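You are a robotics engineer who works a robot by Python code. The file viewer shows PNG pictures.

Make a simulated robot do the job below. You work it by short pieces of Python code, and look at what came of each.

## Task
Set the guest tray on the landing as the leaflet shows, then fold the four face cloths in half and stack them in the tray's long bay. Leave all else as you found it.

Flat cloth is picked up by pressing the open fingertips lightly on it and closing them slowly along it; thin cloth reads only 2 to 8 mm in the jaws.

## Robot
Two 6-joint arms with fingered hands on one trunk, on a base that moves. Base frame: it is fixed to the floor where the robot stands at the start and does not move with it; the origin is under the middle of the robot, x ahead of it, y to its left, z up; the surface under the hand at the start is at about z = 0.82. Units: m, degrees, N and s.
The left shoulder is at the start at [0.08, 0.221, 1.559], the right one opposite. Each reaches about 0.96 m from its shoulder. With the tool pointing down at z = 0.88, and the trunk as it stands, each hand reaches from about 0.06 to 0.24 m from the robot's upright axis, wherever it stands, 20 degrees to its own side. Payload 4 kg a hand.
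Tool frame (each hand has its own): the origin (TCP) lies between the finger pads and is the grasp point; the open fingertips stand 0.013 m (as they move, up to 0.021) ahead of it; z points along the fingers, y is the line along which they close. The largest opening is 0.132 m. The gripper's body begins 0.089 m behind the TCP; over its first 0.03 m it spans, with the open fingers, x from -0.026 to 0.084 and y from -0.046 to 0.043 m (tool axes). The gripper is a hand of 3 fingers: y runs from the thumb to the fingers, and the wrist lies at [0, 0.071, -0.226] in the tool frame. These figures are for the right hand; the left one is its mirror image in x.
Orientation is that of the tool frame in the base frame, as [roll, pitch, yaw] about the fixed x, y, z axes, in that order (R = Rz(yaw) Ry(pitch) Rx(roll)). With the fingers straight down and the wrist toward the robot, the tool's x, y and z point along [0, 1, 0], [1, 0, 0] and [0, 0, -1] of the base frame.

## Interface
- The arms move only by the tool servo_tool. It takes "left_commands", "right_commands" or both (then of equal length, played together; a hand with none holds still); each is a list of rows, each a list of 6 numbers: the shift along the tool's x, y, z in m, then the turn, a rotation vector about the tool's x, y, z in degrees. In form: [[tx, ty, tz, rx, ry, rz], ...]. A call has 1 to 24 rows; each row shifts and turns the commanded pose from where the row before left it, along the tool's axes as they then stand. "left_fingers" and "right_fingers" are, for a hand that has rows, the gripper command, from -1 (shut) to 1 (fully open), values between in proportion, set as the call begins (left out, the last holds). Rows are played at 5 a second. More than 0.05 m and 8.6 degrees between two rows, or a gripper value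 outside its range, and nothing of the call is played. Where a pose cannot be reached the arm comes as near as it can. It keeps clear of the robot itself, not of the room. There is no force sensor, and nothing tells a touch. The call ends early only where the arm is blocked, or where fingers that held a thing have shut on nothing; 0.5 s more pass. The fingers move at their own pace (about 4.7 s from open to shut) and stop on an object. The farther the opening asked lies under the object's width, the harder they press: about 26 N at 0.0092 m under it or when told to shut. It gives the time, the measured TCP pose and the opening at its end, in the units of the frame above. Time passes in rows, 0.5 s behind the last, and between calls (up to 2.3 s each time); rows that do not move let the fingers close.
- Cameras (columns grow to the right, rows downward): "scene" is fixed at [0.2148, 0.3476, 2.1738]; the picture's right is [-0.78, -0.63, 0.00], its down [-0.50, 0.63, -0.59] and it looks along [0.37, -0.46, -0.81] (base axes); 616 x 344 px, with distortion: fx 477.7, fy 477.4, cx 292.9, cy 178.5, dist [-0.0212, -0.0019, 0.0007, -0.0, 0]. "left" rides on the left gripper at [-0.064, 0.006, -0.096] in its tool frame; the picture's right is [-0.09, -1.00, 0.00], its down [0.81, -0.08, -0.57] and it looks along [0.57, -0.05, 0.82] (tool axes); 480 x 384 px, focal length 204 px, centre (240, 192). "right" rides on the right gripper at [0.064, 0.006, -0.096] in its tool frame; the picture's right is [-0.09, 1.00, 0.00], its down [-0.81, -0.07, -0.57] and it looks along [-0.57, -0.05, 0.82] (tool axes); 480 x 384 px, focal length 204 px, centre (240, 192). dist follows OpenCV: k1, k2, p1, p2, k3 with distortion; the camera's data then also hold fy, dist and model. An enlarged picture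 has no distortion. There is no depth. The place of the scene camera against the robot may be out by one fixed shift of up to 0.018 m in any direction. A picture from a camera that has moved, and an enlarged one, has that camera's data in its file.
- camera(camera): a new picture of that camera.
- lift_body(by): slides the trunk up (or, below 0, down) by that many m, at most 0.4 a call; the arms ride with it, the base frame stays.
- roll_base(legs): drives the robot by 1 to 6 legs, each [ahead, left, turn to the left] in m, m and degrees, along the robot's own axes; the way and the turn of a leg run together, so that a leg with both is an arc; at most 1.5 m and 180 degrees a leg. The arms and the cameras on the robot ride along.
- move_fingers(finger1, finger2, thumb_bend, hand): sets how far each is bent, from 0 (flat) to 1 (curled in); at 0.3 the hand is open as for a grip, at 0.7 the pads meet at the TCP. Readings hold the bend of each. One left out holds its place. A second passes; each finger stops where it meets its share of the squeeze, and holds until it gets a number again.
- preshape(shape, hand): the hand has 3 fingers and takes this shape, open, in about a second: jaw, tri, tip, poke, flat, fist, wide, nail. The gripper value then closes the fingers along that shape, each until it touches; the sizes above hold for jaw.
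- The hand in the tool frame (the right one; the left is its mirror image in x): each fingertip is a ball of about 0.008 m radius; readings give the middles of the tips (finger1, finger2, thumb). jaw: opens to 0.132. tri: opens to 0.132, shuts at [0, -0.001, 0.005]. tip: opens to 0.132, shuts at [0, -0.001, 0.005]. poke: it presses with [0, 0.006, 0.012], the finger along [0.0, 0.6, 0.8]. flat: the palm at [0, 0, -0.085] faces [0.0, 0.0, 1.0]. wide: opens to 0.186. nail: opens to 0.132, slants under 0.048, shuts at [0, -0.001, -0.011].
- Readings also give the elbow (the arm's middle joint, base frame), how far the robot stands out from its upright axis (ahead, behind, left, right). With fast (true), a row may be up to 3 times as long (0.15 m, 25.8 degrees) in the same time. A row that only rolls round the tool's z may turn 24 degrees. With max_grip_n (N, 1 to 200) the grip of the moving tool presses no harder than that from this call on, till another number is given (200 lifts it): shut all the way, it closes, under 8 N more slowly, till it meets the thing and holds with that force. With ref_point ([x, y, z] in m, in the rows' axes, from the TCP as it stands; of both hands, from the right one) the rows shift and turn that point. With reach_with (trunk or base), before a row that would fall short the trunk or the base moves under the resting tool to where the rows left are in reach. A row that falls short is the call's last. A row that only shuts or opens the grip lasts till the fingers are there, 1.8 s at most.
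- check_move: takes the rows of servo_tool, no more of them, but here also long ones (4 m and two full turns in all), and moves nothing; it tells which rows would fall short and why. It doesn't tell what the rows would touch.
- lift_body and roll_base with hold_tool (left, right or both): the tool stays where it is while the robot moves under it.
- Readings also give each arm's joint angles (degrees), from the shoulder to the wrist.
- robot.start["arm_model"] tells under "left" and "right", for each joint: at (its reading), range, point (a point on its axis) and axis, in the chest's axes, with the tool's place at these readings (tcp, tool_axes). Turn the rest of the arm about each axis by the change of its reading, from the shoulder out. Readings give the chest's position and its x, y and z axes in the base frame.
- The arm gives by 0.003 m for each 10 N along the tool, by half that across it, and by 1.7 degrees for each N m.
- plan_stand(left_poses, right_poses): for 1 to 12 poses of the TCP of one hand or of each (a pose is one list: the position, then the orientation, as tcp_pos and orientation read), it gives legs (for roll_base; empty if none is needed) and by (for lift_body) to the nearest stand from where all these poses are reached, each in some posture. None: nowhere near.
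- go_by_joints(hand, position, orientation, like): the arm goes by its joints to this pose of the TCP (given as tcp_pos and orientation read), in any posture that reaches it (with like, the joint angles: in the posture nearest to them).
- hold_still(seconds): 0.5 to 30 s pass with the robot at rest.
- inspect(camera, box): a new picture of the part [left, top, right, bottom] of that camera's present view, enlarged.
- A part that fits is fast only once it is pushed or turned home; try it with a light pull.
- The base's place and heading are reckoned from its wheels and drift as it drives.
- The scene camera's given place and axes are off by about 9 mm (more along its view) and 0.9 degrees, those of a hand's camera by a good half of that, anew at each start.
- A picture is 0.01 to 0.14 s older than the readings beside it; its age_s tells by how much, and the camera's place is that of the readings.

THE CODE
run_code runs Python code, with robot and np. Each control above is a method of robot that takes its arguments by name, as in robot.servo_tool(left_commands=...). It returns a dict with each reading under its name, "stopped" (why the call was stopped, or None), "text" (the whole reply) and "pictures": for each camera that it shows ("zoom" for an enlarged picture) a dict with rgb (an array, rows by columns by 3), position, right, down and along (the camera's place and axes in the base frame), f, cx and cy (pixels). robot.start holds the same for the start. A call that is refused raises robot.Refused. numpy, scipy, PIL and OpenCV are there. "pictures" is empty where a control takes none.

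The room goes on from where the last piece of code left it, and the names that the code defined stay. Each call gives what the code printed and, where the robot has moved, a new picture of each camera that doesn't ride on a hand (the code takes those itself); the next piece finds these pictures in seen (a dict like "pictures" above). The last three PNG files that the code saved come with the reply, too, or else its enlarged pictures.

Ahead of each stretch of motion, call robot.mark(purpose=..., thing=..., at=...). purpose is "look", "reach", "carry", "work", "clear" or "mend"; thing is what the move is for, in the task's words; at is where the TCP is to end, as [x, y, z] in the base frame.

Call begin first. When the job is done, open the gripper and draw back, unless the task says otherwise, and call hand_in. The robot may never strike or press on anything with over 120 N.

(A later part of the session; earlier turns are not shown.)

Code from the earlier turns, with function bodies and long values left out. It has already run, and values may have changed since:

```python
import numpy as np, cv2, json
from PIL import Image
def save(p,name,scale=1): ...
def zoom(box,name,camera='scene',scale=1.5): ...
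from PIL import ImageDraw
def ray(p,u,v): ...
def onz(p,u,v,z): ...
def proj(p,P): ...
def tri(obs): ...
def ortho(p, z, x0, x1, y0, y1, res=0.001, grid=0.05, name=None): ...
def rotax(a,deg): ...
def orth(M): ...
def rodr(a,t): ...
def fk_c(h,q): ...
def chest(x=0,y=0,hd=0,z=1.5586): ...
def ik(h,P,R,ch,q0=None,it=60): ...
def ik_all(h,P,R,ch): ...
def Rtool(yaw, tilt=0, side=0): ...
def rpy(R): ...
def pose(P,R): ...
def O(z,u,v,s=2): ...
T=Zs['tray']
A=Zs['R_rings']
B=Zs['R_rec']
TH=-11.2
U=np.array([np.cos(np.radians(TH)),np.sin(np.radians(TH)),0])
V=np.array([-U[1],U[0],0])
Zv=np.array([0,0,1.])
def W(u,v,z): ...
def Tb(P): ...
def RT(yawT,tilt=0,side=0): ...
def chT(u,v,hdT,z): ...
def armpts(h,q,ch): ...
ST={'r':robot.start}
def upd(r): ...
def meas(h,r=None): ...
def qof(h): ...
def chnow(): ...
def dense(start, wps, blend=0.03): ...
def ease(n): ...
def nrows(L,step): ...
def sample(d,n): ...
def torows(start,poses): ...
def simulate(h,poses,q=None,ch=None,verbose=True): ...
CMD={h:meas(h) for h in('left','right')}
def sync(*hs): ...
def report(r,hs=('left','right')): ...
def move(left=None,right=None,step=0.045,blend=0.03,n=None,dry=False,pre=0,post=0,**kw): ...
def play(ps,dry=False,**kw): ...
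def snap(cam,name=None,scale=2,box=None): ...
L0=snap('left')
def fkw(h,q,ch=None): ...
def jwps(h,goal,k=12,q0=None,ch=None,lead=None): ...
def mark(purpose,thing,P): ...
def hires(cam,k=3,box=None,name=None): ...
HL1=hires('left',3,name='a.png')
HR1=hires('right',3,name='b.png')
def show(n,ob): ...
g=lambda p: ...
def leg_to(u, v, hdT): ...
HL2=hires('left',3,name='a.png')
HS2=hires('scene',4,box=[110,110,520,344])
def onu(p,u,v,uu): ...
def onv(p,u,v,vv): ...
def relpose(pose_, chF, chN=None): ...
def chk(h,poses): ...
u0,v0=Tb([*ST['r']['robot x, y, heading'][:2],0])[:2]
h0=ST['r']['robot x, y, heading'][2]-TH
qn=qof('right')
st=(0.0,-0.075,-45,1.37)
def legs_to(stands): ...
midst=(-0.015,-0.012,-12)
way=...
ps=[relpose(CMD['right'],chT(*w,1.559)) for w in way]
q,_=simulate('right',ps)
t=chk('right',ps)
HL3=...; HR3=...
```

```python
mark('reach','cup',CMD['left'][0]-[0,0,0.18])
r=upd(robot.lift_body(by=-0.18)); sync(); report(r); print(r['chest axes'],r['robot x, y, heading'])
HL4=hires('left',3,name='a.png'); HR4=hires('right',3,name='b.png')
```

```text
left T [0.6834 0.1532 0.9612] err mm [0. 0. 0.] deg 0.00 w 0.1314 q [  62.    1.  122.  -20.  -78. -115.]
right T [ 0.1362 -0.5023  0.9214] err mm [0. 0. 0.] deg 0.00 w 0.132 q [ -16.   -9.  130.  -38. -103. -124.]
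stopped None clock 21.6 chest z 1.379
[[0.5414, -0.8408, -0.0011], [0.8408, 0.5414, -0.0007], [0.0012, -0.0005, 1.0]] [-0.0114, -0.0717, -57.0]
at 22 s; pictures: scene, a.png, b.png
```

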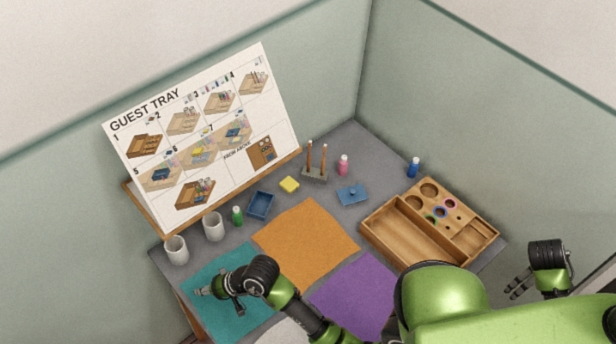

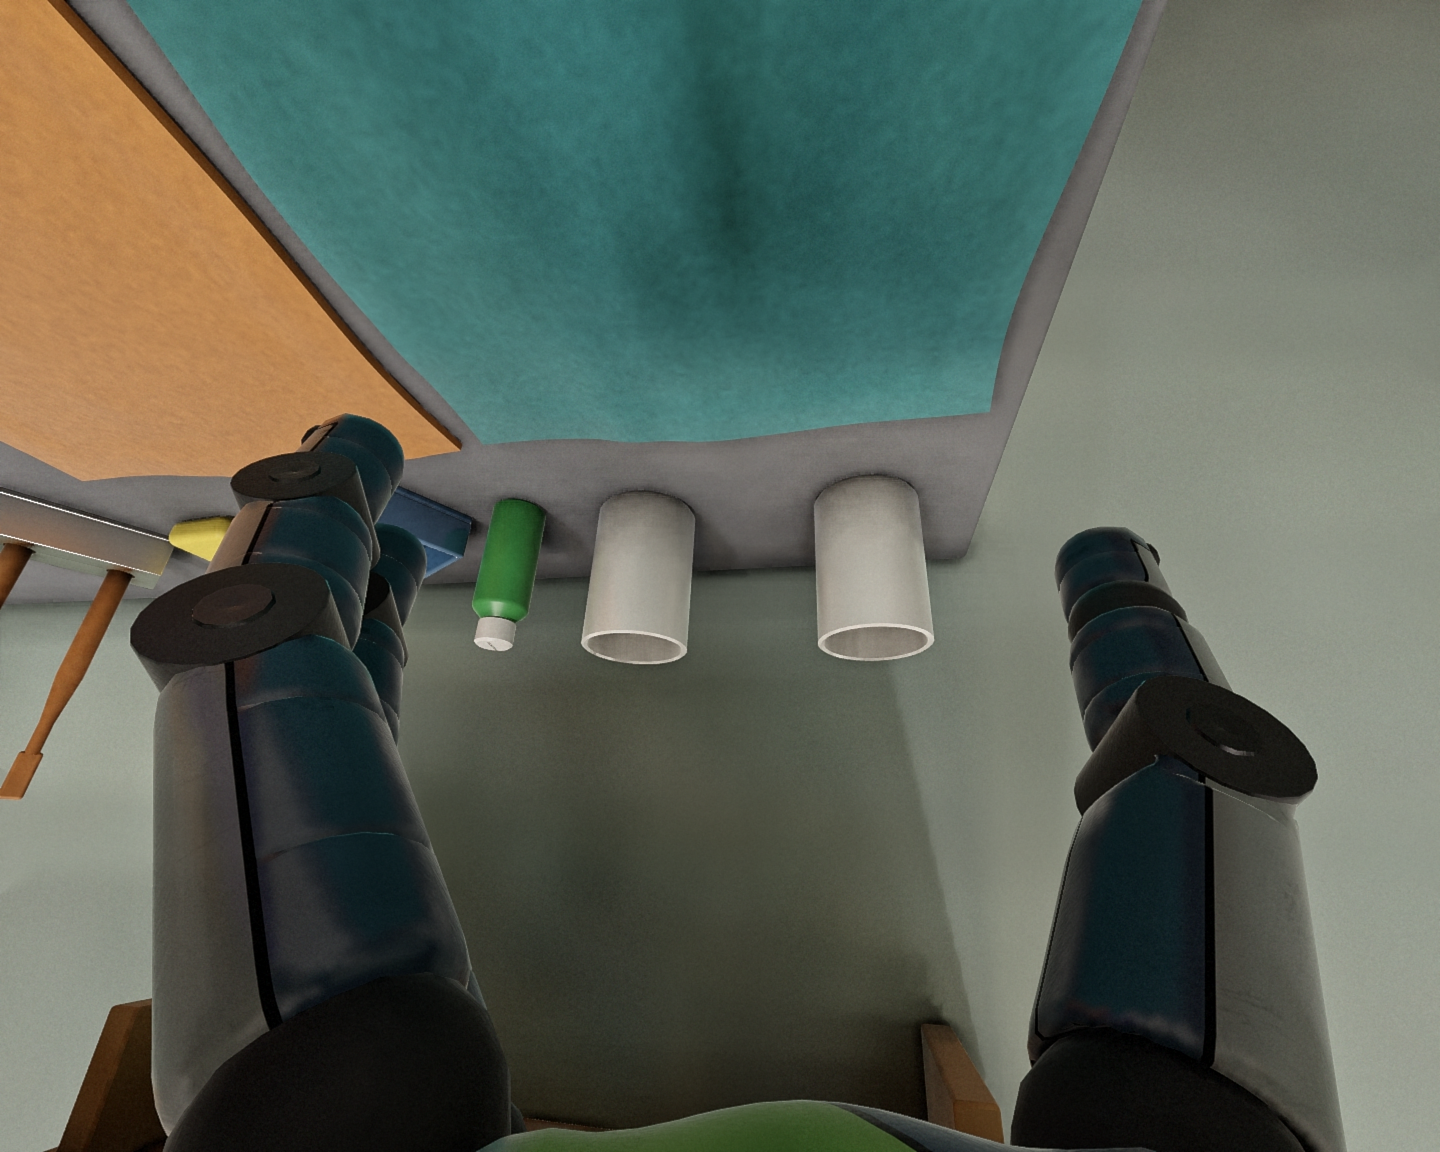

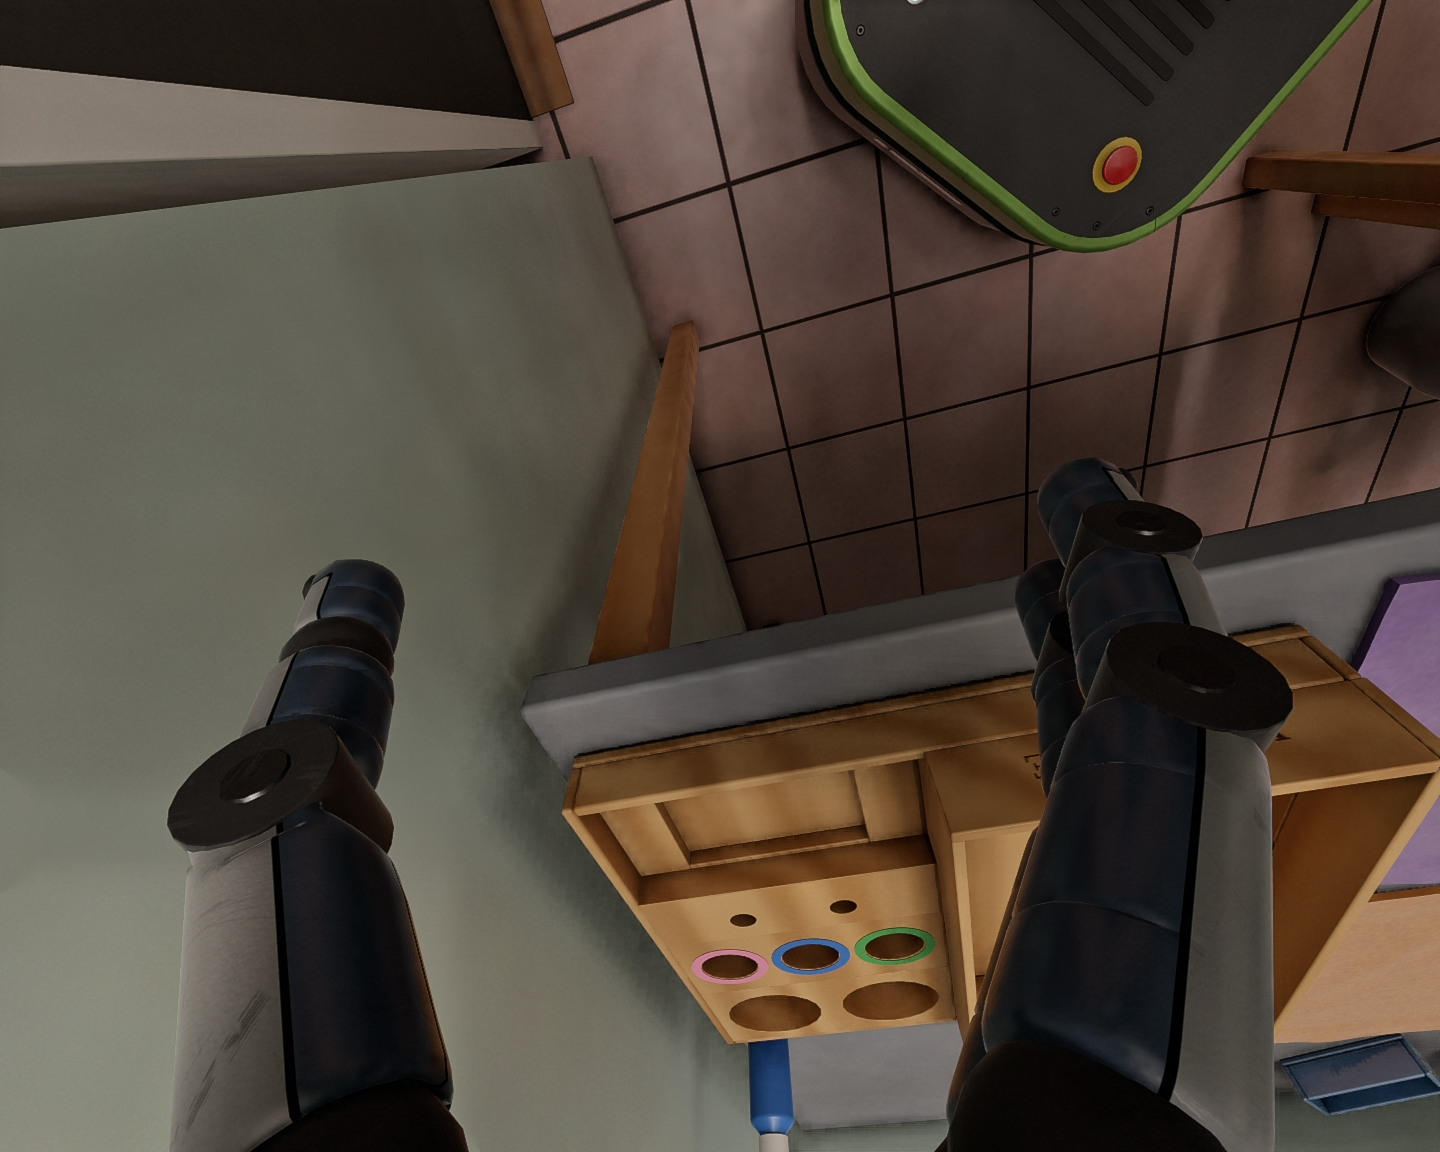

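```python
from scipy.ndimage import map_coordinates, gaussian_filter
RTW=np.stack([U,V,Zv],0)   # reported -> nominal table frame
PAR={};PRI={}
def par(n,val,sig=None):
    if n not in PAR: PAR[n]=np.atleast_1d(np.array(val,float))
    if sig is not None: PRI[n]=(np.atleast_1d(np.array(val,float)),np.broadcast_to(np.array(sig,float),PAR[n].shape).copy())
for c in('left','right'): par('cam_'+c,np.zeros(6),[0.004]*3+[0.007]*3)
par('cam_scene',np.zeros(6),[0.012]*3+[0.012]*3)
def epoch(p): return 'ep_%d'%round(p['odo'][2]*2) if 'ep' not in p else p['ep']
par('ep_0',np.zeros(3),1e-6); par('ep_-114',np.zeros(3),[0.02,0.02,0.05])
def fastrot(r):
    t=np.linalg.norm(r); return np.eye(3) if t<1e-12 else rodr(r/t,t)
def epT(e,P=None):
    P=P or PAR; a=P[e]; return rodr([0,0,1],a[2])@RTW,np.array([a[0],a[1],0])
def cal(p,P=None):
    P=P or PAR; R=orth(np.stack([p['right'],p['down'],p['along']],1)) if '_R' not in p else p['_R']; p['_R']=R
    c=P['cam_'+p['cam']]; o=np.array(p['position'])+R@c[:3]; R=R@fastrot(c[3:])
    if p['cam']=='scene': Re,te=RTW,np.zeros(3)
    else: Re,te=epT(epoch(p),P)
    o=Re@o+te; R=Re@R
    k='pp_%s_%s'%(p['cam'],p['clock'])
    if k in P: o=o+P[k][:3]; R=fastrot(P[k][3:])@R
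    q={a:p[a] for a in('rgb','f','cx','cy','fy','dist') if a in p}; q.update(position=o,right=R[:,0],down=R[:,1],along=R[:,2]); return q
def rays(q,uv):
    uv=np.atleast_2d(uv); x=(uv[:,0]-q['cx'])/q['f']; y=(uv[:,1]-q['cy'])/q['f']
    d=q['along']+x[:,None]*q['right']+y[:,None]*q['down']; return d/np.linalg.norm(d,axis=1)[:,None]
OBS=[]
def usepic(p):
    if p['cam']!='scene': par('pp_%s_%s'%(p['cam'],p['clock']),np.zeros(6),[0.0005]*3+[0.0008]*3)
def addpt(p,name,u,v,sig=1.0):
    usepic(p); OBS.append(dict(t='pt',p=p,n=name,uv=np.array([u,v],float),sig=sig))
GEO={}   # name -> function(P) giving a point, (centre,r) or (a,b)
def getpt(n,P): return GEO[n](P) if n in GEO else P[n]
def resid(o,P,q):
    t=o['t']
    if t=='pt': return (proj(q,getpt(o['n'],P))-o['uv'])/o['sig']
    d=rays(q,o['uv']); O_=q['position']; w=1/(o['sig']*max(1,np.sqrt(len(d)/6)))
    if t=='circ':
        c,r=GEO[o['n']](P); X=O_+d*((c[2]-O_[2])/d[:,2])[:,None]; e=X-c; n=e/np.linalg.norm(e,axis=1)[:,None]; Y=c+r*n
        a=proj(q,Y); tg=proj(q,Y+1e-4*np.stack([-n[:,1],n[:,0],0*n[:,0]],1))-a; tg/=np.linalg.norm(tg,axis=1)[:,None]; dd=o['uv']-a
        return (dd[:,0]*tg[:,1]-dd[:,1]*tg[:,0])*w
    if t=='line':
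        a,b=proj(q,np.array(GEO[o['n']](P))); tg=(b-a)/np.linalg.norm(b-a); dd=o['uv']-a
        return (dd[:,0]*tg[1]-dd[:,1]*tg[0])*w
    if t=='cyl':
        a,b,r=GEO[o['n']](P); ax=(b-a)/np.linalg.norm(b-a); n=np.cross(d,ax); n/=np.linalg.norm(n,axis=1)[:,None]
        return (np.abs(n@(a-O_))-r)*q['f']/((0.5*(a+b)-O_)@q['along'])*w
def solve(free=None,obs=None,verbose=True,fs=1.0):
    obs=OBS if obs is None else obs; names=list(PAR) if free is None else free
    idx=np.cumsum([0]+[len(PAR[n]) for n in names]); x0=np.concatenate([PAR[n] for n in names])
    class Rec(dict):
        def __getitem__(s,k): s.seen.add(k); return dict.__getitem__(s,k)
    dep={n:[] for n in names}
    for i,o in enumerate(obs):
        R_=Rec(PAR); R_.seen=set(); resid(o,R_,cal(o['p'],R_))
        for n in R_.seen:
            if n in dep: dep[n].append(i)
    def mk(x):
        P=dict(PAR); P.update({n:x[idx[i]:idx[i+1]] for i,n in enumerate(names)}); return P
    def ev(P,ii):
        cache={}; out=[]
        for i in ii:
            o=obs[i]; k=id(o['p'])
            if k not in cache: cache[k]=cal(o['p'],P)
            out.append(resid(o,P,cache[k]))
        return out
    x=x0.copy()
    for it in range(15):
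        P=mk(x); rs=ev(P,range(len(obs))); off=np.cumsum([0]+[len(r) for r in rs]); r=np.concatenate(rs); J=np.zeros((len(r),len(x)))
        for i,n in enumerate(names):
            for k in range(len(PAR[n])):
                x2=x.copy(); x2[idx[i]+k]+=1e-6
                for j,r2 in zip(dep[n],ev(mk(x2),dep[n])): J[off[j]:off[j+1],idx[i]+k]=(r2-rs[j])/1e-6
        sc=np.concatenate([np.full(len(r_),1.0 if o['t']=='pt' else max(1,np.sqrt(len(r_)/6))) for o,r_ in zip(obs,rs)])
        w=1/(1+(r*sc/(1.5*fs*(4 if it<2 else 1)))**2)
        H=J.T@(J*w[:,None]); g=J.T@(w*r)
        for i,n in enumerate(names):
            s=slice(idx[i],idx[i+1])
            if n in PRI: m,sg=PRI[n]; H[s,s]+=np.diag(1/sg**2); g[s]+=(x[s]-m)/sg**2
            else: H[s,s]+=np.eye(len(PAR[n]))*1.0
        dx=-np.linalg.solve(H,g); x+=dx
        if it>3 and np.abs(dx).max()<3e-6: break
    P=mk(x); PAR.update({n:P[n].copy() for n in names}); C=np.sqrt(np.diag(np.linalg.inv(H))); SD.update({n:C[idx[i]:idx[i+1]] for i,n in enumerate(names)})
    if verbose:
        bad=[]
        for o,r_ in zip(obs,ev(P,range(len(obs)))):
            e=np.median(np.abs(r_))*(1 if o['t']=='pt' else max(1,np.sqrt(len(r_)/6)))
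            if e>1.8: bad.append((o['p'].get('id'),o['n'],round(float(e),1)))
        print('iters',it,'bad',bad)
SD={}
def pp(*ns):
    for n in ns: print(n,PAR[n].round(4).tolist(),'sd',(SD.get(n,np.zeros(1))*1000).round(1).tolist())
def initpts():
    for n in {o['n'] for o in OBS if o['t']=='pt'}:
        if n not in PAR and n not in GEO:
            ob=[(cal(o['p']),*o['uv']) for o in OBS if o['n']==n]
            if n.startswith('fl'): X=onz(*ob[0],0); par(n,X,[1,1,0.001])
            else: par(n,tri(ob)[0])
for z in(A,B): z.update(cam='right',clock=0.0,odo=[0,0,0],id='R0z'); z['cx']-=0.5; z['cy']-=0.5
L0c=dict(L0); L0c['cx']-=0.5; L0c['cy']-=0.5
PT={'HL1':dict(tFL=(871,243),tFR=(510,259),oFL=(490,267),oFR=(157,289),gcap=(490,414),lf=(1011,613),lt1=(553,650),lt2=(845,748),lt3=(849,819),lt4=(655,987),hb1=(68,303),hb2=(197,389),d1=(391,314),d2=(322,384),d3=(466,385)),
'HL2':dict(tFL=(937,173),tFR=(531,218),oFL=(514,225),oFR=(191,270),gcap=(536,398),lf=(1002,817),lt1=(631,819),lt2=(857,907),lt3=(860,955),lt4=(722,1043),hb1=(115,287),hb2=(254,354),d1=(421,287),d2=(368,353),d3=(508,345),d4=(446,397)),
'HL4':dict(tFL=(990,411),tFR=(481,443),oFL=(461,448),oFR=(80,480),gcap=(494,644),hb2=(170,539)),
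'L0c':dict(tFL=(151.7,109.3)),
'HS2':dict(tFL=(275,703),oFR=(801,347),gcap=(503,395),lf=(229,480),hb1=(862,297),hb2=(765,271),d2=(659,338),d4=(588,317),d3=(543,403),h1=(1352,470.5),h2=(1397,432),oNR=(1004,554),pNR=(1271,804),bcap=(1225,196),pcap=(936,187),knob=(970,326)),
'HR1':dict(fl1=(730,174),fl2=(856,133),fl3=(758,304),fl4=(870,271),fl6=(781,410),fl7=(884,383),fl8=(992,355),fl9=(1106,327),fl10=(1227,295),h1=(805,669),h2=(735.5,682),pNR=(1148,413),bcap=(759,900),pcap=(962,953),gcap=(1376,937),knob=(981,843)),
'HR4':dict(fl1=(729,186),fl2=(877,144),fl3=(762,331),fl4=(892,295),fl6=(789,448),fl7=(905,418),fl8=(1029,388),fl9=(1161,354),fl10=(1302,318),h1=(843,906),h2=(743,920),pNR=(1398,584)),
'A':dict(h1=(116.7,155.5),h2=(87.3,273.7))}
def track(p,q,d):
    g=lambda a:cv2.cvtColor(a['rgb'],cv2.COLOR_RGB2GRAY); a=np.array(list(d.values()),np.float32)
    b,s,e=cv2.calcOpticalFlowPyrLK(g(p),g(q),a,None,winSize=(21,21),maxLevel=2); return {k:tuple(x) for k,x,ok in zip(d,b,s) if ok}
PT['HL3']=track(HL2,HL3,PT['HL2']); PT['HR3']=track(HR1,HR3,PT['HR1'])
for k,d in PT.items():
    for n,(u,v) in d.items(): addpt(globals()[k],n,u,v,1.2)
OBS[:]=[o for o in OBS if sum(x['n']==o['n'] for x in OBS)>1]
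initpts(); solve()
pp('cam_left','cam_right','cam_scene','ep_-114','tFL','tFR','oFL','oFR','pNR','gcap','pcap','bcap','knob','h1','h2','hb1','hb2','d1','d2','d3','d4')
```

```text
iters 11 bad [(24, 'hb2', 2.0), (9, 'fl2', 3.0), (22, 'fl2', 23.3)]
cam_left [-0.0057, 0.0012, -0.0014, 0.0016, 0.0006, 0.0038] sd [1.8, 2.1, 1.8, 3.4, 2.8, 2.6]
cam_right [0.0018, -0.0048, -0.0071, -0.0057, 0.0018, -0.0065] sd [1.4, 2.1, 2.2, 3.4, 3.0, 2.7]
cam_scene [0.0018, -0.0039, 0.0122, 0.0014, 0.0027, -0.0017] sd [5.7, 5.2, 3.6, 3.5, 3.6, 2.5]
ep_-114 [-0.0018, 0.001, 0.0194] sd [0.7, 0.9, 1.1]
tFL [0.8152, 0.2548, 0.824] sd [1.4, 1.7, 2.6]
tFR [0.8056, 0.0046, 0.8237] sd [1.5, 1.8, 2.5]
oFL [0.8097, -0.0103, 0.8219] sd [1.5, 1.8, 2.6]
oFR [0.8039, -0.2582, 0.8251] sd [1.5, 2.1, 2.5]
pNR [0.2842, -0.2546, 0.8252] sd [1.1, 1.4, 2.4]
gcap [0.8773, -0.0111, 0.9079] sd [1.6, 1.7, 2.3]
pcap [0.8111, -0.4136, 0.9075] sd [1.9, 1.6, 2.6]
bcap [0.6473, -0.5929, 0.9095] sd [1.8, 1.6, 2.9]
knob [0.7174, -0.3714, 0.8455] sd [1.7, 1.5, 2.6]
h1 [0.4191, -0.5013, 0.8544] sd [1.1, 1.0, 2.6]
h2 [0.4188, -0.5571, 0.8549] sd [1.1, 1.0, 2.7]
hb1 [0.809, -0.334, 0.8234] sd [1.7, 2.6, 3.0]
hb2 [0.8851, -0.2896, 0.8203] sd [1.8, 2.3, 2.7]
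d1 [0.8277, -0.084, 0.8447] sd [2.4, 2.8, 3.9]
d2 [0.8758, -0.1631, 0.846] sd [2.0, 2.4, 3.2]
d3 [0.8879, -0.0521, 0.8414] sd [2.5, 2.2, 3.6]
d4 [0.9311, -0.1312, 0.8452] sd [2.8, 2.5, 3.6]
at 22 s; pictures: none, as the robot has not moved
```

```python
OBS[:]=[o for o in OBS if o['n']!='fl2']
for z in (T,): z.update(cam='scene',clock=0.0,odo=[0,0,0],id='Tz'); z['cx']-=0.5; z['cy']-=0.5
par('zt',0.821,0.004)
par('tray',[0.4735,-0.529,0.0,0.8545])   # blue ring u, v, turn, deck z
par('trd',[0.0503,0.0545,0.028,0.079,0.039])  # ring pitch, hole a, hole b, well a, well b
par('trr',[0.0175,0.0235,0.0073,0.0315])
def TF(P,a,b,dz=0):
    t=P['tray']; c,s=np.cos(t[2]),np.sin(t[2]); return np.array([t[0]+c*a-s*b,t[1]+s*a+c*b,t[3]+dz])
for n,k in(('green',1),('blue',0),('pink',-1)):
    GEO['in_'+n]=lambda P,k=k:(TF(P,0,k*P['trd'][0],0.0003),P['trr'][0]); GEO['out_'+n]=lambda P,k=k:(TF(P,0,k*P['trd'][0],0.0003),P['trr'][1])
for n,k in(('1',1),('2',-1)):
    GEO['hole'+n]=lambda P,k=k:(TF(P,-P['trd'][1],k*P['trd'][2]),P['trr'][2]); GEO['well'+n]=lambda P,k=k:(TF(P,P['trd'][3],k*P['trd'][4]),P['trr'][3])
    GEO['h'+n]=lambda P,k=k:TF(P,-P['trd'][1],k*P['trd'][2])
PAR.pop('h1',None);PAR.pop('h2',None)
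par('cupA',[0.896,0.2]);par('cupB',[0.893,0.068]);par('cupd',[0.0295,0.903])
for n in('cupA','cupB'):
    GEO[n+'_rim']=lambda P,n=n:(np.r_[P[n],P['cupd'][1]],P['cupd'][0])
    GEO[n+'_cyl']=lambda P,n=n:(np.r_[P[n],P['zt'][0]+0.008],np.r_[P[n],P['cupd'][1]-0.006],P['cupd'][0])
    GEO[n+'_bot']=lambda P,n=n:(np.r_[P[n],P['zt'][0]],P['cupd'][0])
par('botg',PAR['gcap'][:2]);par('botp',PAR['pcap'][:2]);par('botb',PAR['bcap'][:2]);par('botd',[0.0152,0.908])
for n in 'gpb':
    GEO['bot%s_cyl'%n]=lambda P,n=n:(np.r_[P['bot'+n],P['zt'][0]+0.008],np.r_[P['bot'+n],P['zt'][0]+0.058],P['botd'][0])
    GEO[n+'cap']=lambda P,n=n:np.r_[P['bot'+n],P['botd'][1]]; PAR.pop(n+'cap',None)
def curve(q,t,n,N=40,arc=None):
    g=GEO[n](PAR)
    if t=='circ':
        c,r=g; a0=np.arctan2(*(q['position']-c)[1::-1]); a=a0+np.radians(np.linspace(*(arc or(-180,180)),N,endpoint=False))
        f=lambda a:proj(q,c+r*np.stack([np.cos(a),np.sin(a),0*a],1)); uv=f(a); tg=f(a+1e-3)-uv
    elif t=='line':
        a,b=g; s=np.linspace(*(arc or(0.05,0.95)),N)[:,None]; uv=proj(q,a+s*(b-a)); tg=proj(q,a+(s+1e-3)*(b-a))-uv
    else:
        a,b,r=g; ax=(b-a)/np.linalg.norm(b-a); w=q['position']-a; w-=ax*(w@ax); D=np.linalg.norm(w); w/=D; sd=np.cross(ax,w); uvs=[];tgs=[]; s=np.linspace(0,1,N//2)[:,None]
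        for k in(arc or(1,-1)):
            off=r*(w*r/D+k*sd*np.sqrt(1-(r/D)**2)); uvs.append(proj(q,a+off+s*(b-a))); tgs.append(proj(q,a+off+(s+1e-3)*(b-a))-uvs[-1])
        uv=np.vstack(uvs);tg=np.vstack(tgs)
    tg/=np.linalg.norm(tg,axis=1)[:,None]; return uv,np.stack([tg[:,1],-tg[:,0]],1)
def findedge(p,uv,nr,w,thr=4,pull=0.5):
    if '_g' not in p: p['_g']=gaussian_filter(p['rgb'].astype(np.float32),(0.7,0.7,0))
    H,Wd=p['rgb'].shape[:2]; s=np.arange(-w,w+0.01,0.25); out=[]
    for a,n in zip(uv,nr):
        if not(w+2<a[0]<Wd-w-3 and w+2<a[1]<H-w-3): continue
        tg=np.array([-n[1],n[0]]); pr=0
        for k in(-1.2,0,1.2):
            X=a+k*tg+s[:,None]*n; pr=pr+np.stack([map_coordinates(p['_g'][...,c],[X[:,1],X[:,0]],order=1) for c in range(3)],1)/3
        g=np.linalg.norm(pr[4:]-pr[:-4],axis=1); ss=s[2:-2]; i=np.argmax(g*(1-pull*(ss/w)**2))
        while 0<i<len(g)-1 and max(g[i-1],g[i+1])>g[i]: i+=1 if g[i+1]>g[i-1] else -1
        if g[i]<thr or i==0 or i==len(g)-1: continue
        lo,hi=max(0,i-4),min(len(g),i+5); ww=np.maximum(g[lo:hi]-0.6*g[i],0); out.append(a+n*(ww@ss[lo:hi])/ww.sum())
    return np.array(out)
def addedge(p,t,n,w=4,arc=None,N=40,sig=0.7,thr=4):
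    usepic(p); OBS[:]=[o for o in OBS if not(o['p'] is p and o['n']==n and o.get('arc')==arc)]
    o=dict(t=t,p=p,n=n,arc=arc,N=N,sig=sig,thr=thr); e=findedge(p,*curve(cal(p),t,n,N,arc),w,thr)
    if len(e)>=4: o['uv']=e; OBS.append(o)
def refind(w=2.5,sel=None):
    for o in OBS:
        if o['t']!='pt' and not o.get('fixed') and (sel is None or sel(o)):
            e=findedge(o['p'],*curve(cal(o['p']),o['t'],o['n'],o['N'],o['arc']),w,o['thr'])
            if len(e)>=4: o['uv']=e
def overlay(p,name,box=None,scale=2,extra=()):
    H,Wd=p['rgb'].shape[:2]; box=box or[0,0,Wd,H]; im=Image.fromarray(p['rgb']).crop(box); im=im.resize((int(im.width*scale),int(im.height*scale)),Image.BICUBIC); d=ImageDraw.Draw(im); q=cal(p)
    def dot(uv,c,r=1):
        for u,v in np.atleast_2d(uv):
            x,y=(u+0.5-box[0])*scale-0.5,(v+0.5-box[1])*scale-0.5; d.ellipse([x-r,y-r,x+r,y+r],fill=c)
    for o in OBS:
        if o['p'] is p:
            dot(o['uv'],(255,0,0),1.5); dot(proj(q,getpt(o['n'],PAR)) if o['t']=='pt' else curve(q,o['t'],o['n'],o['N'],o['arc'])[0],(0,255,255))
    for e in extra:
        dot(proj(q,e) if isinstance(e,np.ndarray) else curve(q,e[0],e[1],60)[0],(255,255,0))
    im.save(name)
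for p in(HR1,HR3,HR4,A,HS2,T):
    for n in('green','blue','pink'):
        if p in(HS2,T) if False else (p is HS2 or p is T) and n=='green': continue
        if p is T and n=='pink': continue
        addedge(p,'circ','out_'+n,w=3)
    for n in('hole1','hole2','well1','well2'):
        if (p is A and n=='well2') or ((p is HS2 or p is T) and n=='well1'): continue
        addedge(p,'circ',n,w=3 if p is not A else 5)
solve(); refind(); solve()
for p in (HR1,A,HS2):
    for n in('blue','pink'): addedge(p,'circ','in_'+n,w=2)
for p in(HL1,HL2,HL3,HL4,HS2):
    for n in('cupA','cupB'):
        if p is HS2 and n=='cupA': continue
        addedge(p,'cyl',n+'_cyl',w=9) if p is not HS2 else None
        addedge(p,'circ',n+'_rim',w=7,arc=(100,260))
    if p is not HS2: addedge(p,'cyl','botg_cyl',w=6)
for p in(HS2,HR1,HR3):
    for n in 'pb': addedge(p,'cyl','bot%s_cyl'%n,w=4)
addedge(HR4,'cyl','botb_cyl',w=4)
solve(); refind(3); solve()
pp('cam_left','cam_right','cam_scene','ep_-114','tray','trd','trr','cupA','cupB','cupd','botg','botp','botb','botd','zt')
overlay(HL4,'a.png',[440,420,1000,700],2.2); overlay(HR1,'b.png',[660,630,1000,970],3); overlay(HL2,'c.png',[480,220,940,450],2.5)
```

```text
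iters 11 bad [(24, 'hb2', 2.0)]
iters 11 bad [(24, 'hb2', 2.0)]
iters 10 bad [(24, 'hb2', 2.1)]
iters 11 bad [(24, 'hb2', 2.2), (24, 'cupA_rim', 1.8)]
cam_left [-0.0066, 0.0015, -0.0022, 0.0008, 0.002, 0.0062] sd [1.6, 1.9, 1.6, 2.7, 2.2, 1.6]
cam_right [0.0024, -0.0063, -0.0068, -0.0074, 0.003, -0.0054] sd [0.9, 1.2, 1.8, 1.1, 1.6, 1.7]
cam_scene [0.0016, -0.0061, 0.0144, -0.0002, 0.0028, -0.0015] sd [4.3, 3.9, 3.2, 2.5, 2.7, 1.5]
ep_-114 [-0.0016, 0.0011, 0.0193] sd [0.6, 0.7, 0.8]
tray [0.4735, -0.5284, 0.0027, 0.8539] sd [0.8, 0.7, 2.1, 2.0]
trd [0.05, 0.0539, 0.028, 0.0787, 0.0389] sd [0.1, 0.2, 0.1, 0.2, 0.1]
trr [0.017, 0.0234, 0.0072, 0.0312] sd [0.1, 0.1, 0.1, 0.1]
cupA [0.8943, 0.201] sd [1.2, 1.6]
cupB [0.8933, 0.0674] sd [1.1, 1.5]
cupd [0.03, 0.9073] sd [0.1, 1.9]
botg [0.8761, -0.0108] sd [1.3, 1.5]
botp [0.8092, -0.4122] sd [1.1, 1.2]
botb [0.6473, -0.5923] sd [1.0, 1.0]
botd [0.0158, 0.9091] sd [0.1, 2.0]
zt [0.8205] sd [4.0]
at 22 s; pictures: a.png, b.png, c.png
```

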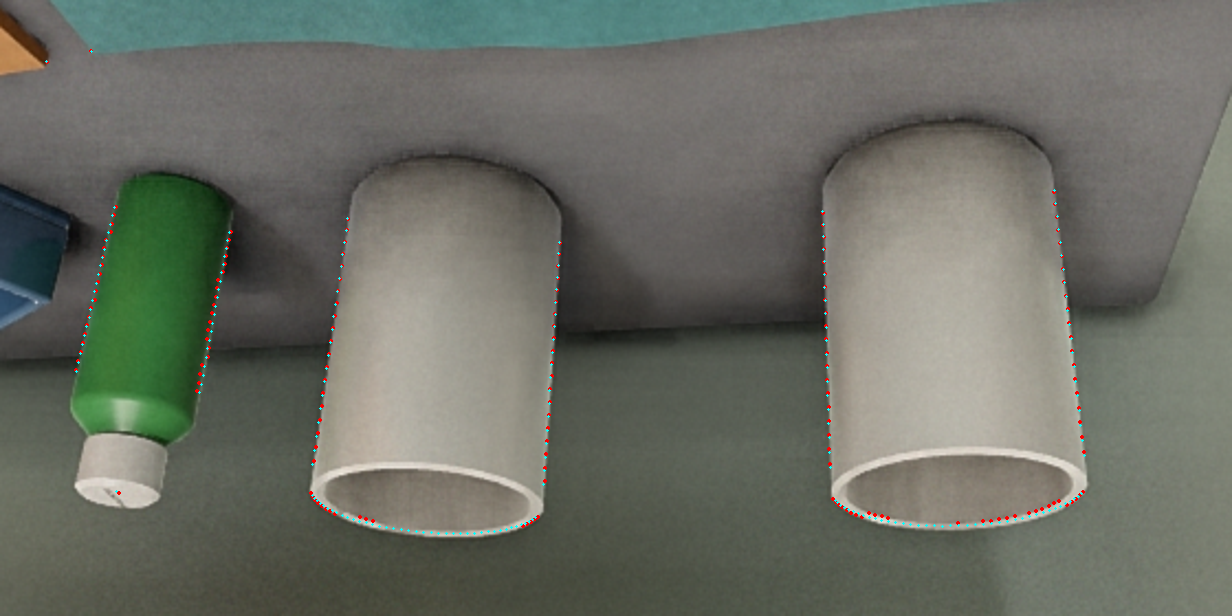

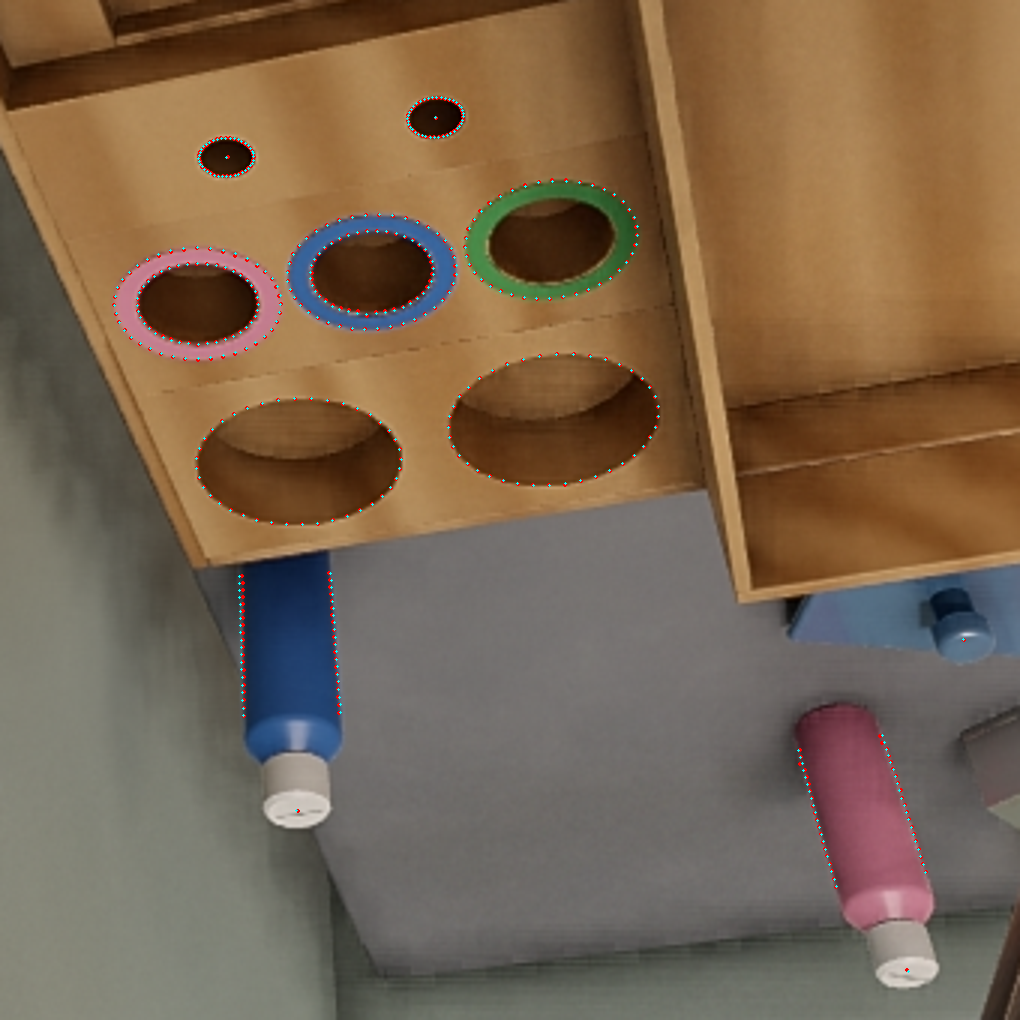

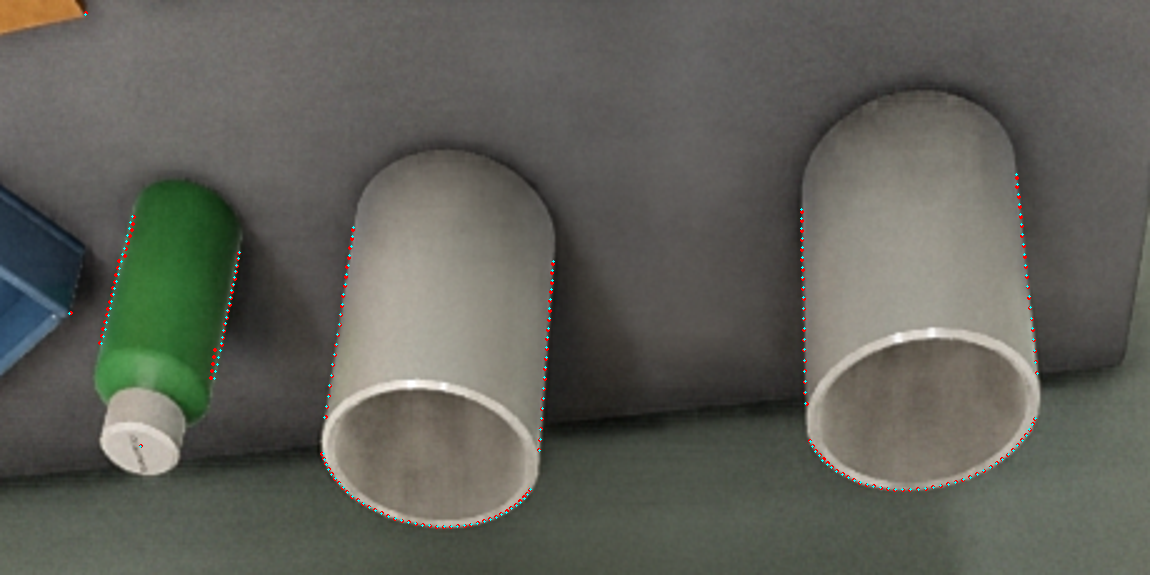

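```python
OBS[:]=[o for o in OBS if not(o['p'] is HL4 and o['n'].endswith('_rim'))]
par('box',[-0.175,0.125,-0.083,0.078,0.24,0.035])  # near a, far a, right b, divider right b, left b, wall top over deck
for n,(i,j,top) in dict(cNR=(0,2,0),cFR=(1,2,0),bNR=(0,3,1),bFR=(1,3,1),bNL=(0,4,1),bFL=(1,4,1)).items():
    GEO[n]=lambda P,i=i,j=j,top=top:TF(P,P['box'][i],P['box'][j],P['box'][5]*top)
for p,d in((HR1,dict(bNR=(862,559),bFR=(906,831),cFR=(726,819))),(HS2,dict(bNL=(1305,728),bFL=(1003,448),bFR=(1151,338),bNR=(1449,590),cFR=(1271,261),cNR=(1563,494))),(HR4,dict(bNR=(951,834),cNR=(564,813),cFR=(728,1045)))):
    for n,(u,v) in d.items(): addpt(p,n,u,v,2.0)
for p in(HL2,HL3,HL4):
    for n in('cupA','cupB'): addedge(p,'circ',n+'_bot',w=6,arc=(-50,50),sig=1.5)
solve(); pp('box','tray','zt','cupd','cupA','cupB')
for n in('cNR','cFR','bNR','bFR','bNL','bFL'): print(n,GEO[n](PAR).round(4))
overlay(HL4,'a.png',[440,420,1000,700],2.2)
S=snap('scene','b.png',2,[185,245,290,325])
S=snap('scene','c.png',2,[490,230,595,310])
```

```text
iters 10 bad [(24, 'hb2', 2.1)]
box [-0.1739, 0.1236, -0.0829, 0.0803, 0.2445, 0.038] sd [0.8, 1.0, 0.7, 0.6, 1.4, 0.8]
tray [0.4736, -0.5284, 0.0022, 0.854] sd [0.8, 0.7, 2.0, 1.8]
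zt [0.8206] sd [1.8]
cupd [0.0301, 0.9063] sd [0.1, 1.8]
cupA [0.8952, 0.2014] sd [1.3, 1.6]
cupB [0.8943, 0.0674] sd [1.2, 1.5]
cNR [ 0.2998 -0.6118  0.854 ]
cFR [ 0.5974 -0.6111  0.854 ]
bNR [ 0.2995 -0.4486  0.8921]
bFR [ 0.597  -0.4479  0.8921]
bNL [ 0.2991 -0.2843  0.8921]
bFL [ 0.5966 -0.2836  0.8921]
at 22 s; pictures: a.png, b.png, c.png
```

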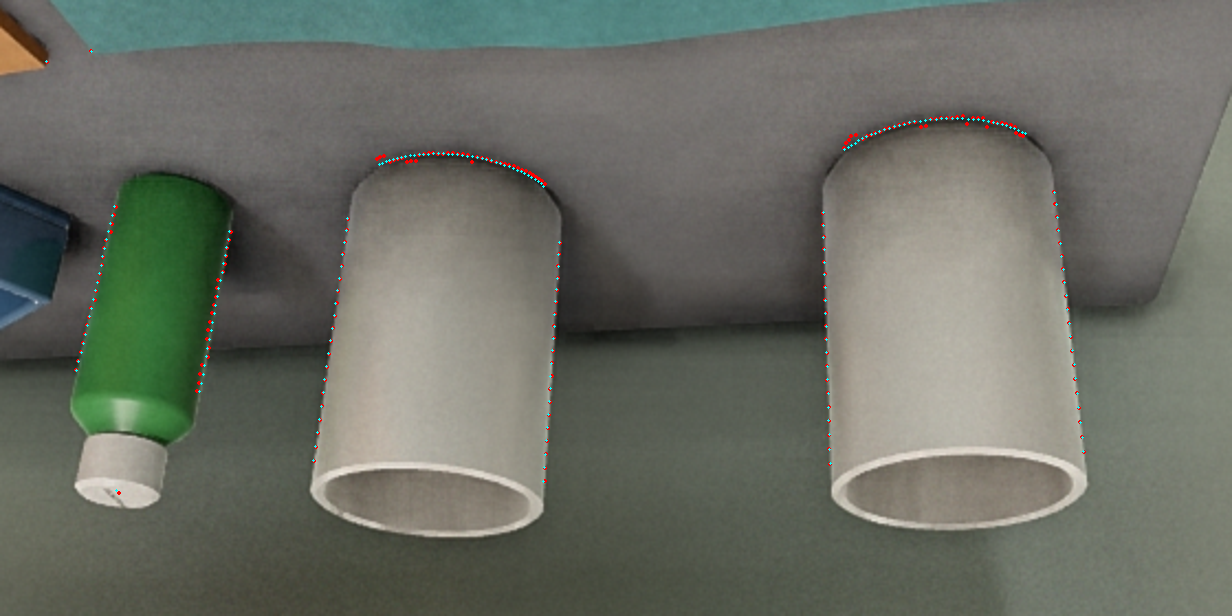

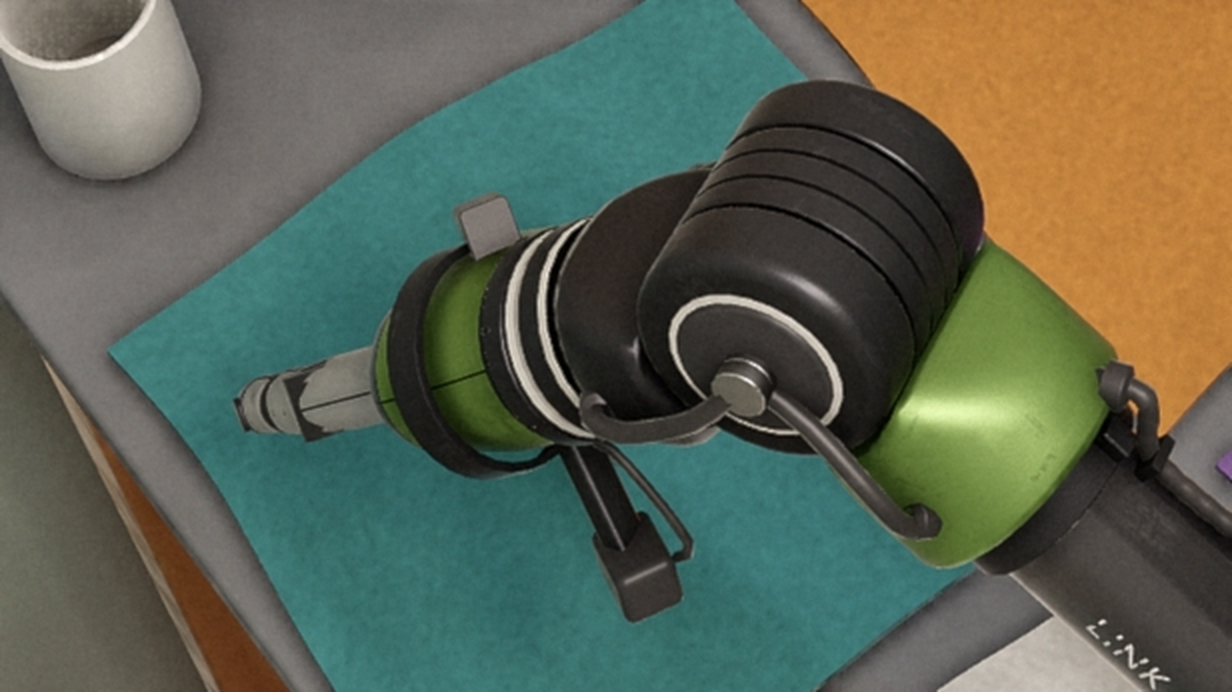

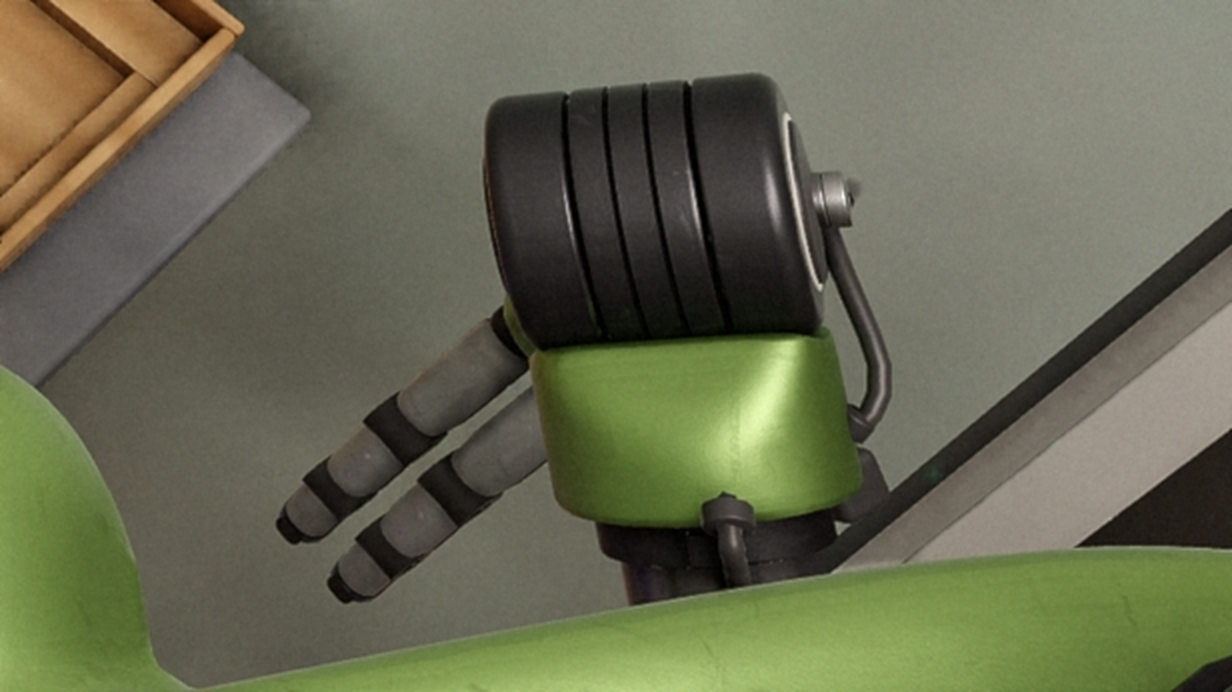

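```python
EP={'e':'ep_-114'}
def W(u,v,z):
    Re,te=epT(EP['e']); return Re.T@(np.array([u,v,z],float)-te)
def Tb(P):
    Re,te=epT(EP['e']); return np.asarray(P,float)@Re.T+te
def RT(yawT,tilt=0,side=0): return epT(EP['e'])[0].T@Rtool(yawT,tilt,side)
def THc(): return TH-np.degrees(PAR[EP['e']][2])
def chT(u,v,hdT,z): p=W(u,v,0); return chest(p[0],p[1],hdT+THc(),z)
def toolT(p,P=None):
    # true tool pose (table frame) of a hand picture
    P=P or PAR; Re,te=epT(epoch(p),P); o=Re@p['tool'][0]+te; R=Re@p['tool'][1]; k='pp_%s_%s'%(p['cam'],p['clock'])
    if k in P:
        c=Re@np.array(p['position'])+te; Q=fastrot(P[k][3:]); o=c+P[k][:3]+Q@(o-c); R=Q@R
    return o,R
def sphere(q,c,r=0.008,N=40):
    w=c-q['position']; D=np.linalg.norm(w); w/=D; a=np.cross(w,[0.3,0.5,0.8]); a/=np.linalg.norm(a); b=np.cross(w,a); t=np.linspace(0,2*np.pi,N)[:,None]
    return c-w*r*r/D+r*np.sqrt(1-(r/D)**2)*(np.cos(t)*a+np.sin(t)*b)
for p,nm in((HL4,'a.png'),(HR4,'b.png')):
    o,R=toolT(p); tips=[[0.012,0.074,0.005],[-0.012,0.074,0.005],[0,-0.075,0.004]]
    overlay(p,nm,[240,380,1240,720],1.5,extra=[sphere(cal(p),o+R@np.array(t)) for t in tips])
def gv(w): return float(np.clip(w/0.066-1,-1,1))
def G(c,yaw,side,tilt=0,zoff=0.0045):
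    # TCP pose that puts the middle between the fingertip balls at c
    R=RT(yaw,tilt,side); return W(*c)-zoff*R[:,2],R
gA=G([*PAR['cupA'],0.885],-105,30); preA=G([PAR['cupA'][0]-0.06,PAR['cupA'][1]+0.012,0.897],-105,30)
move(left=[preA,gA],dry=True,step=0.035);
```

```text
rows 9
left ik err 0.0000 max dq 8 qend [  58.   31.   67.  -27.  -57. -101.] qmin [  58.    2.   67.  -27.  -77. -114.] qmax [  61.   31.  119.  -21.  -57. -101.] elbow zmin 1.01 vmin 0.05 wrist vmin 0.133
every row is in reach
left fingertips at the last pose, as now bent (base frame): [[0.875, -0.059, 0.878], [0.893, -0.068, 0.89], [0.952, 0.069, 0.885]]
at 22 s; pictures: scene, a.png, b.png
```

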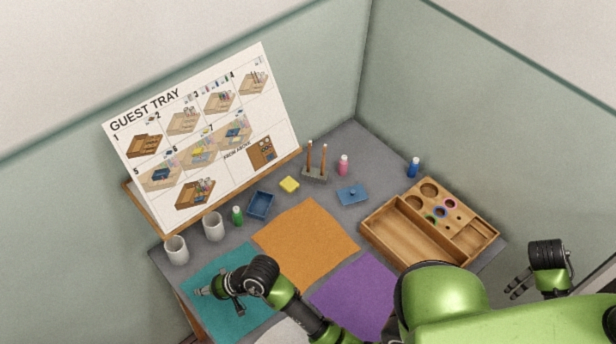

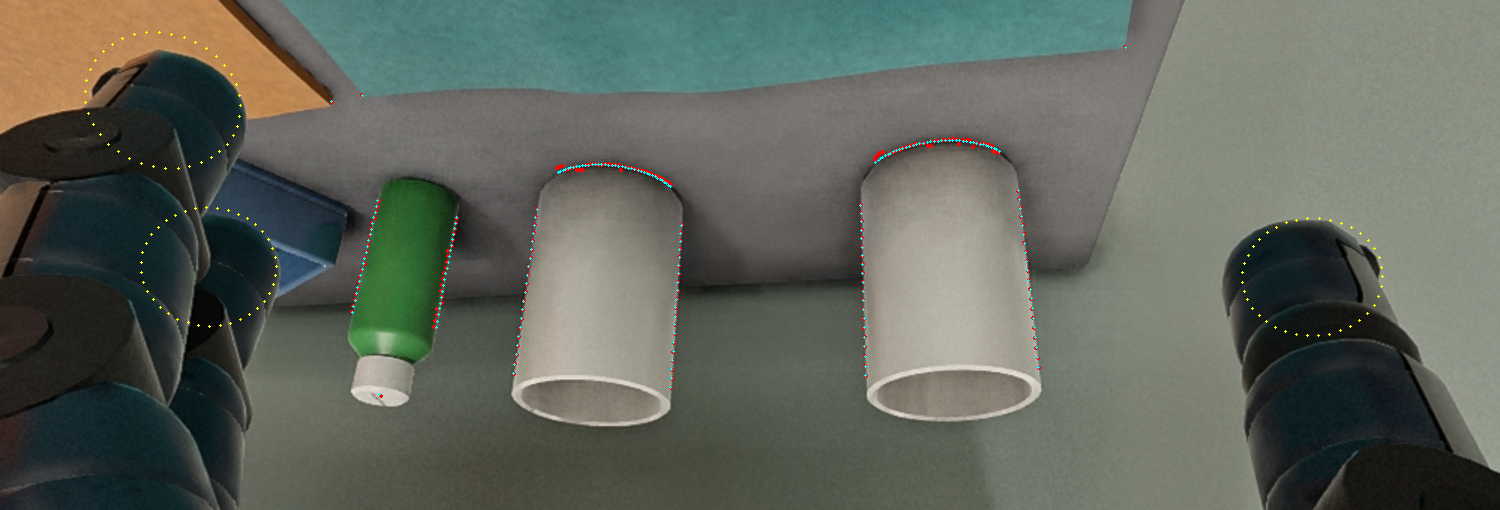

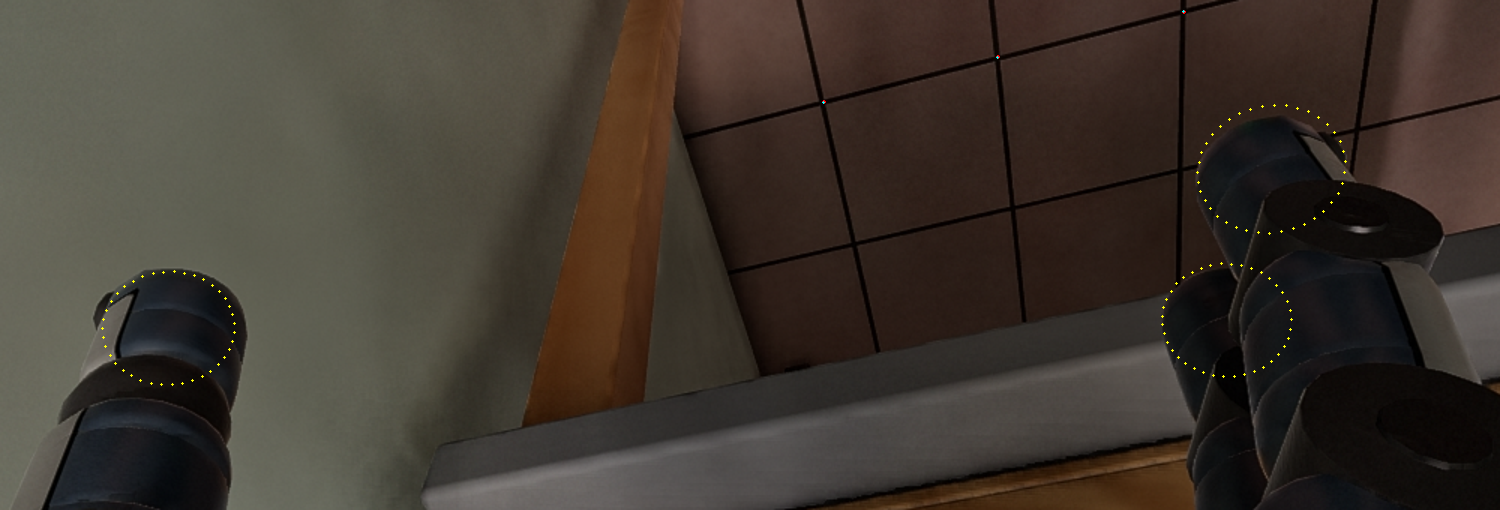

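```python
mark('reach','cup',gA[0])
move(left=[preA,gA],step=0.035,left_fingers=gv(0.086))
HL5=hires('left',3)
for n,t,a in(('cupA_cyl','cyl',None),('cupA_bot','circ',(-50,50))): addedge(HL5,t,n,w=12,arc=a)
overlay(HL5,'a.png',scale=1,extra=[('circ','cupA_rim')])
```

```text
left T [0.892  0.2002 0.8876] err mm [-1.  -1.8 -1.3] deg 0.22 w 0.0861 q [  59.   31.   67.  -27.  -57. -101.]
stopped None clock 24.7 chest z 1.379
at 25 s; pictures: scene, a.png
```

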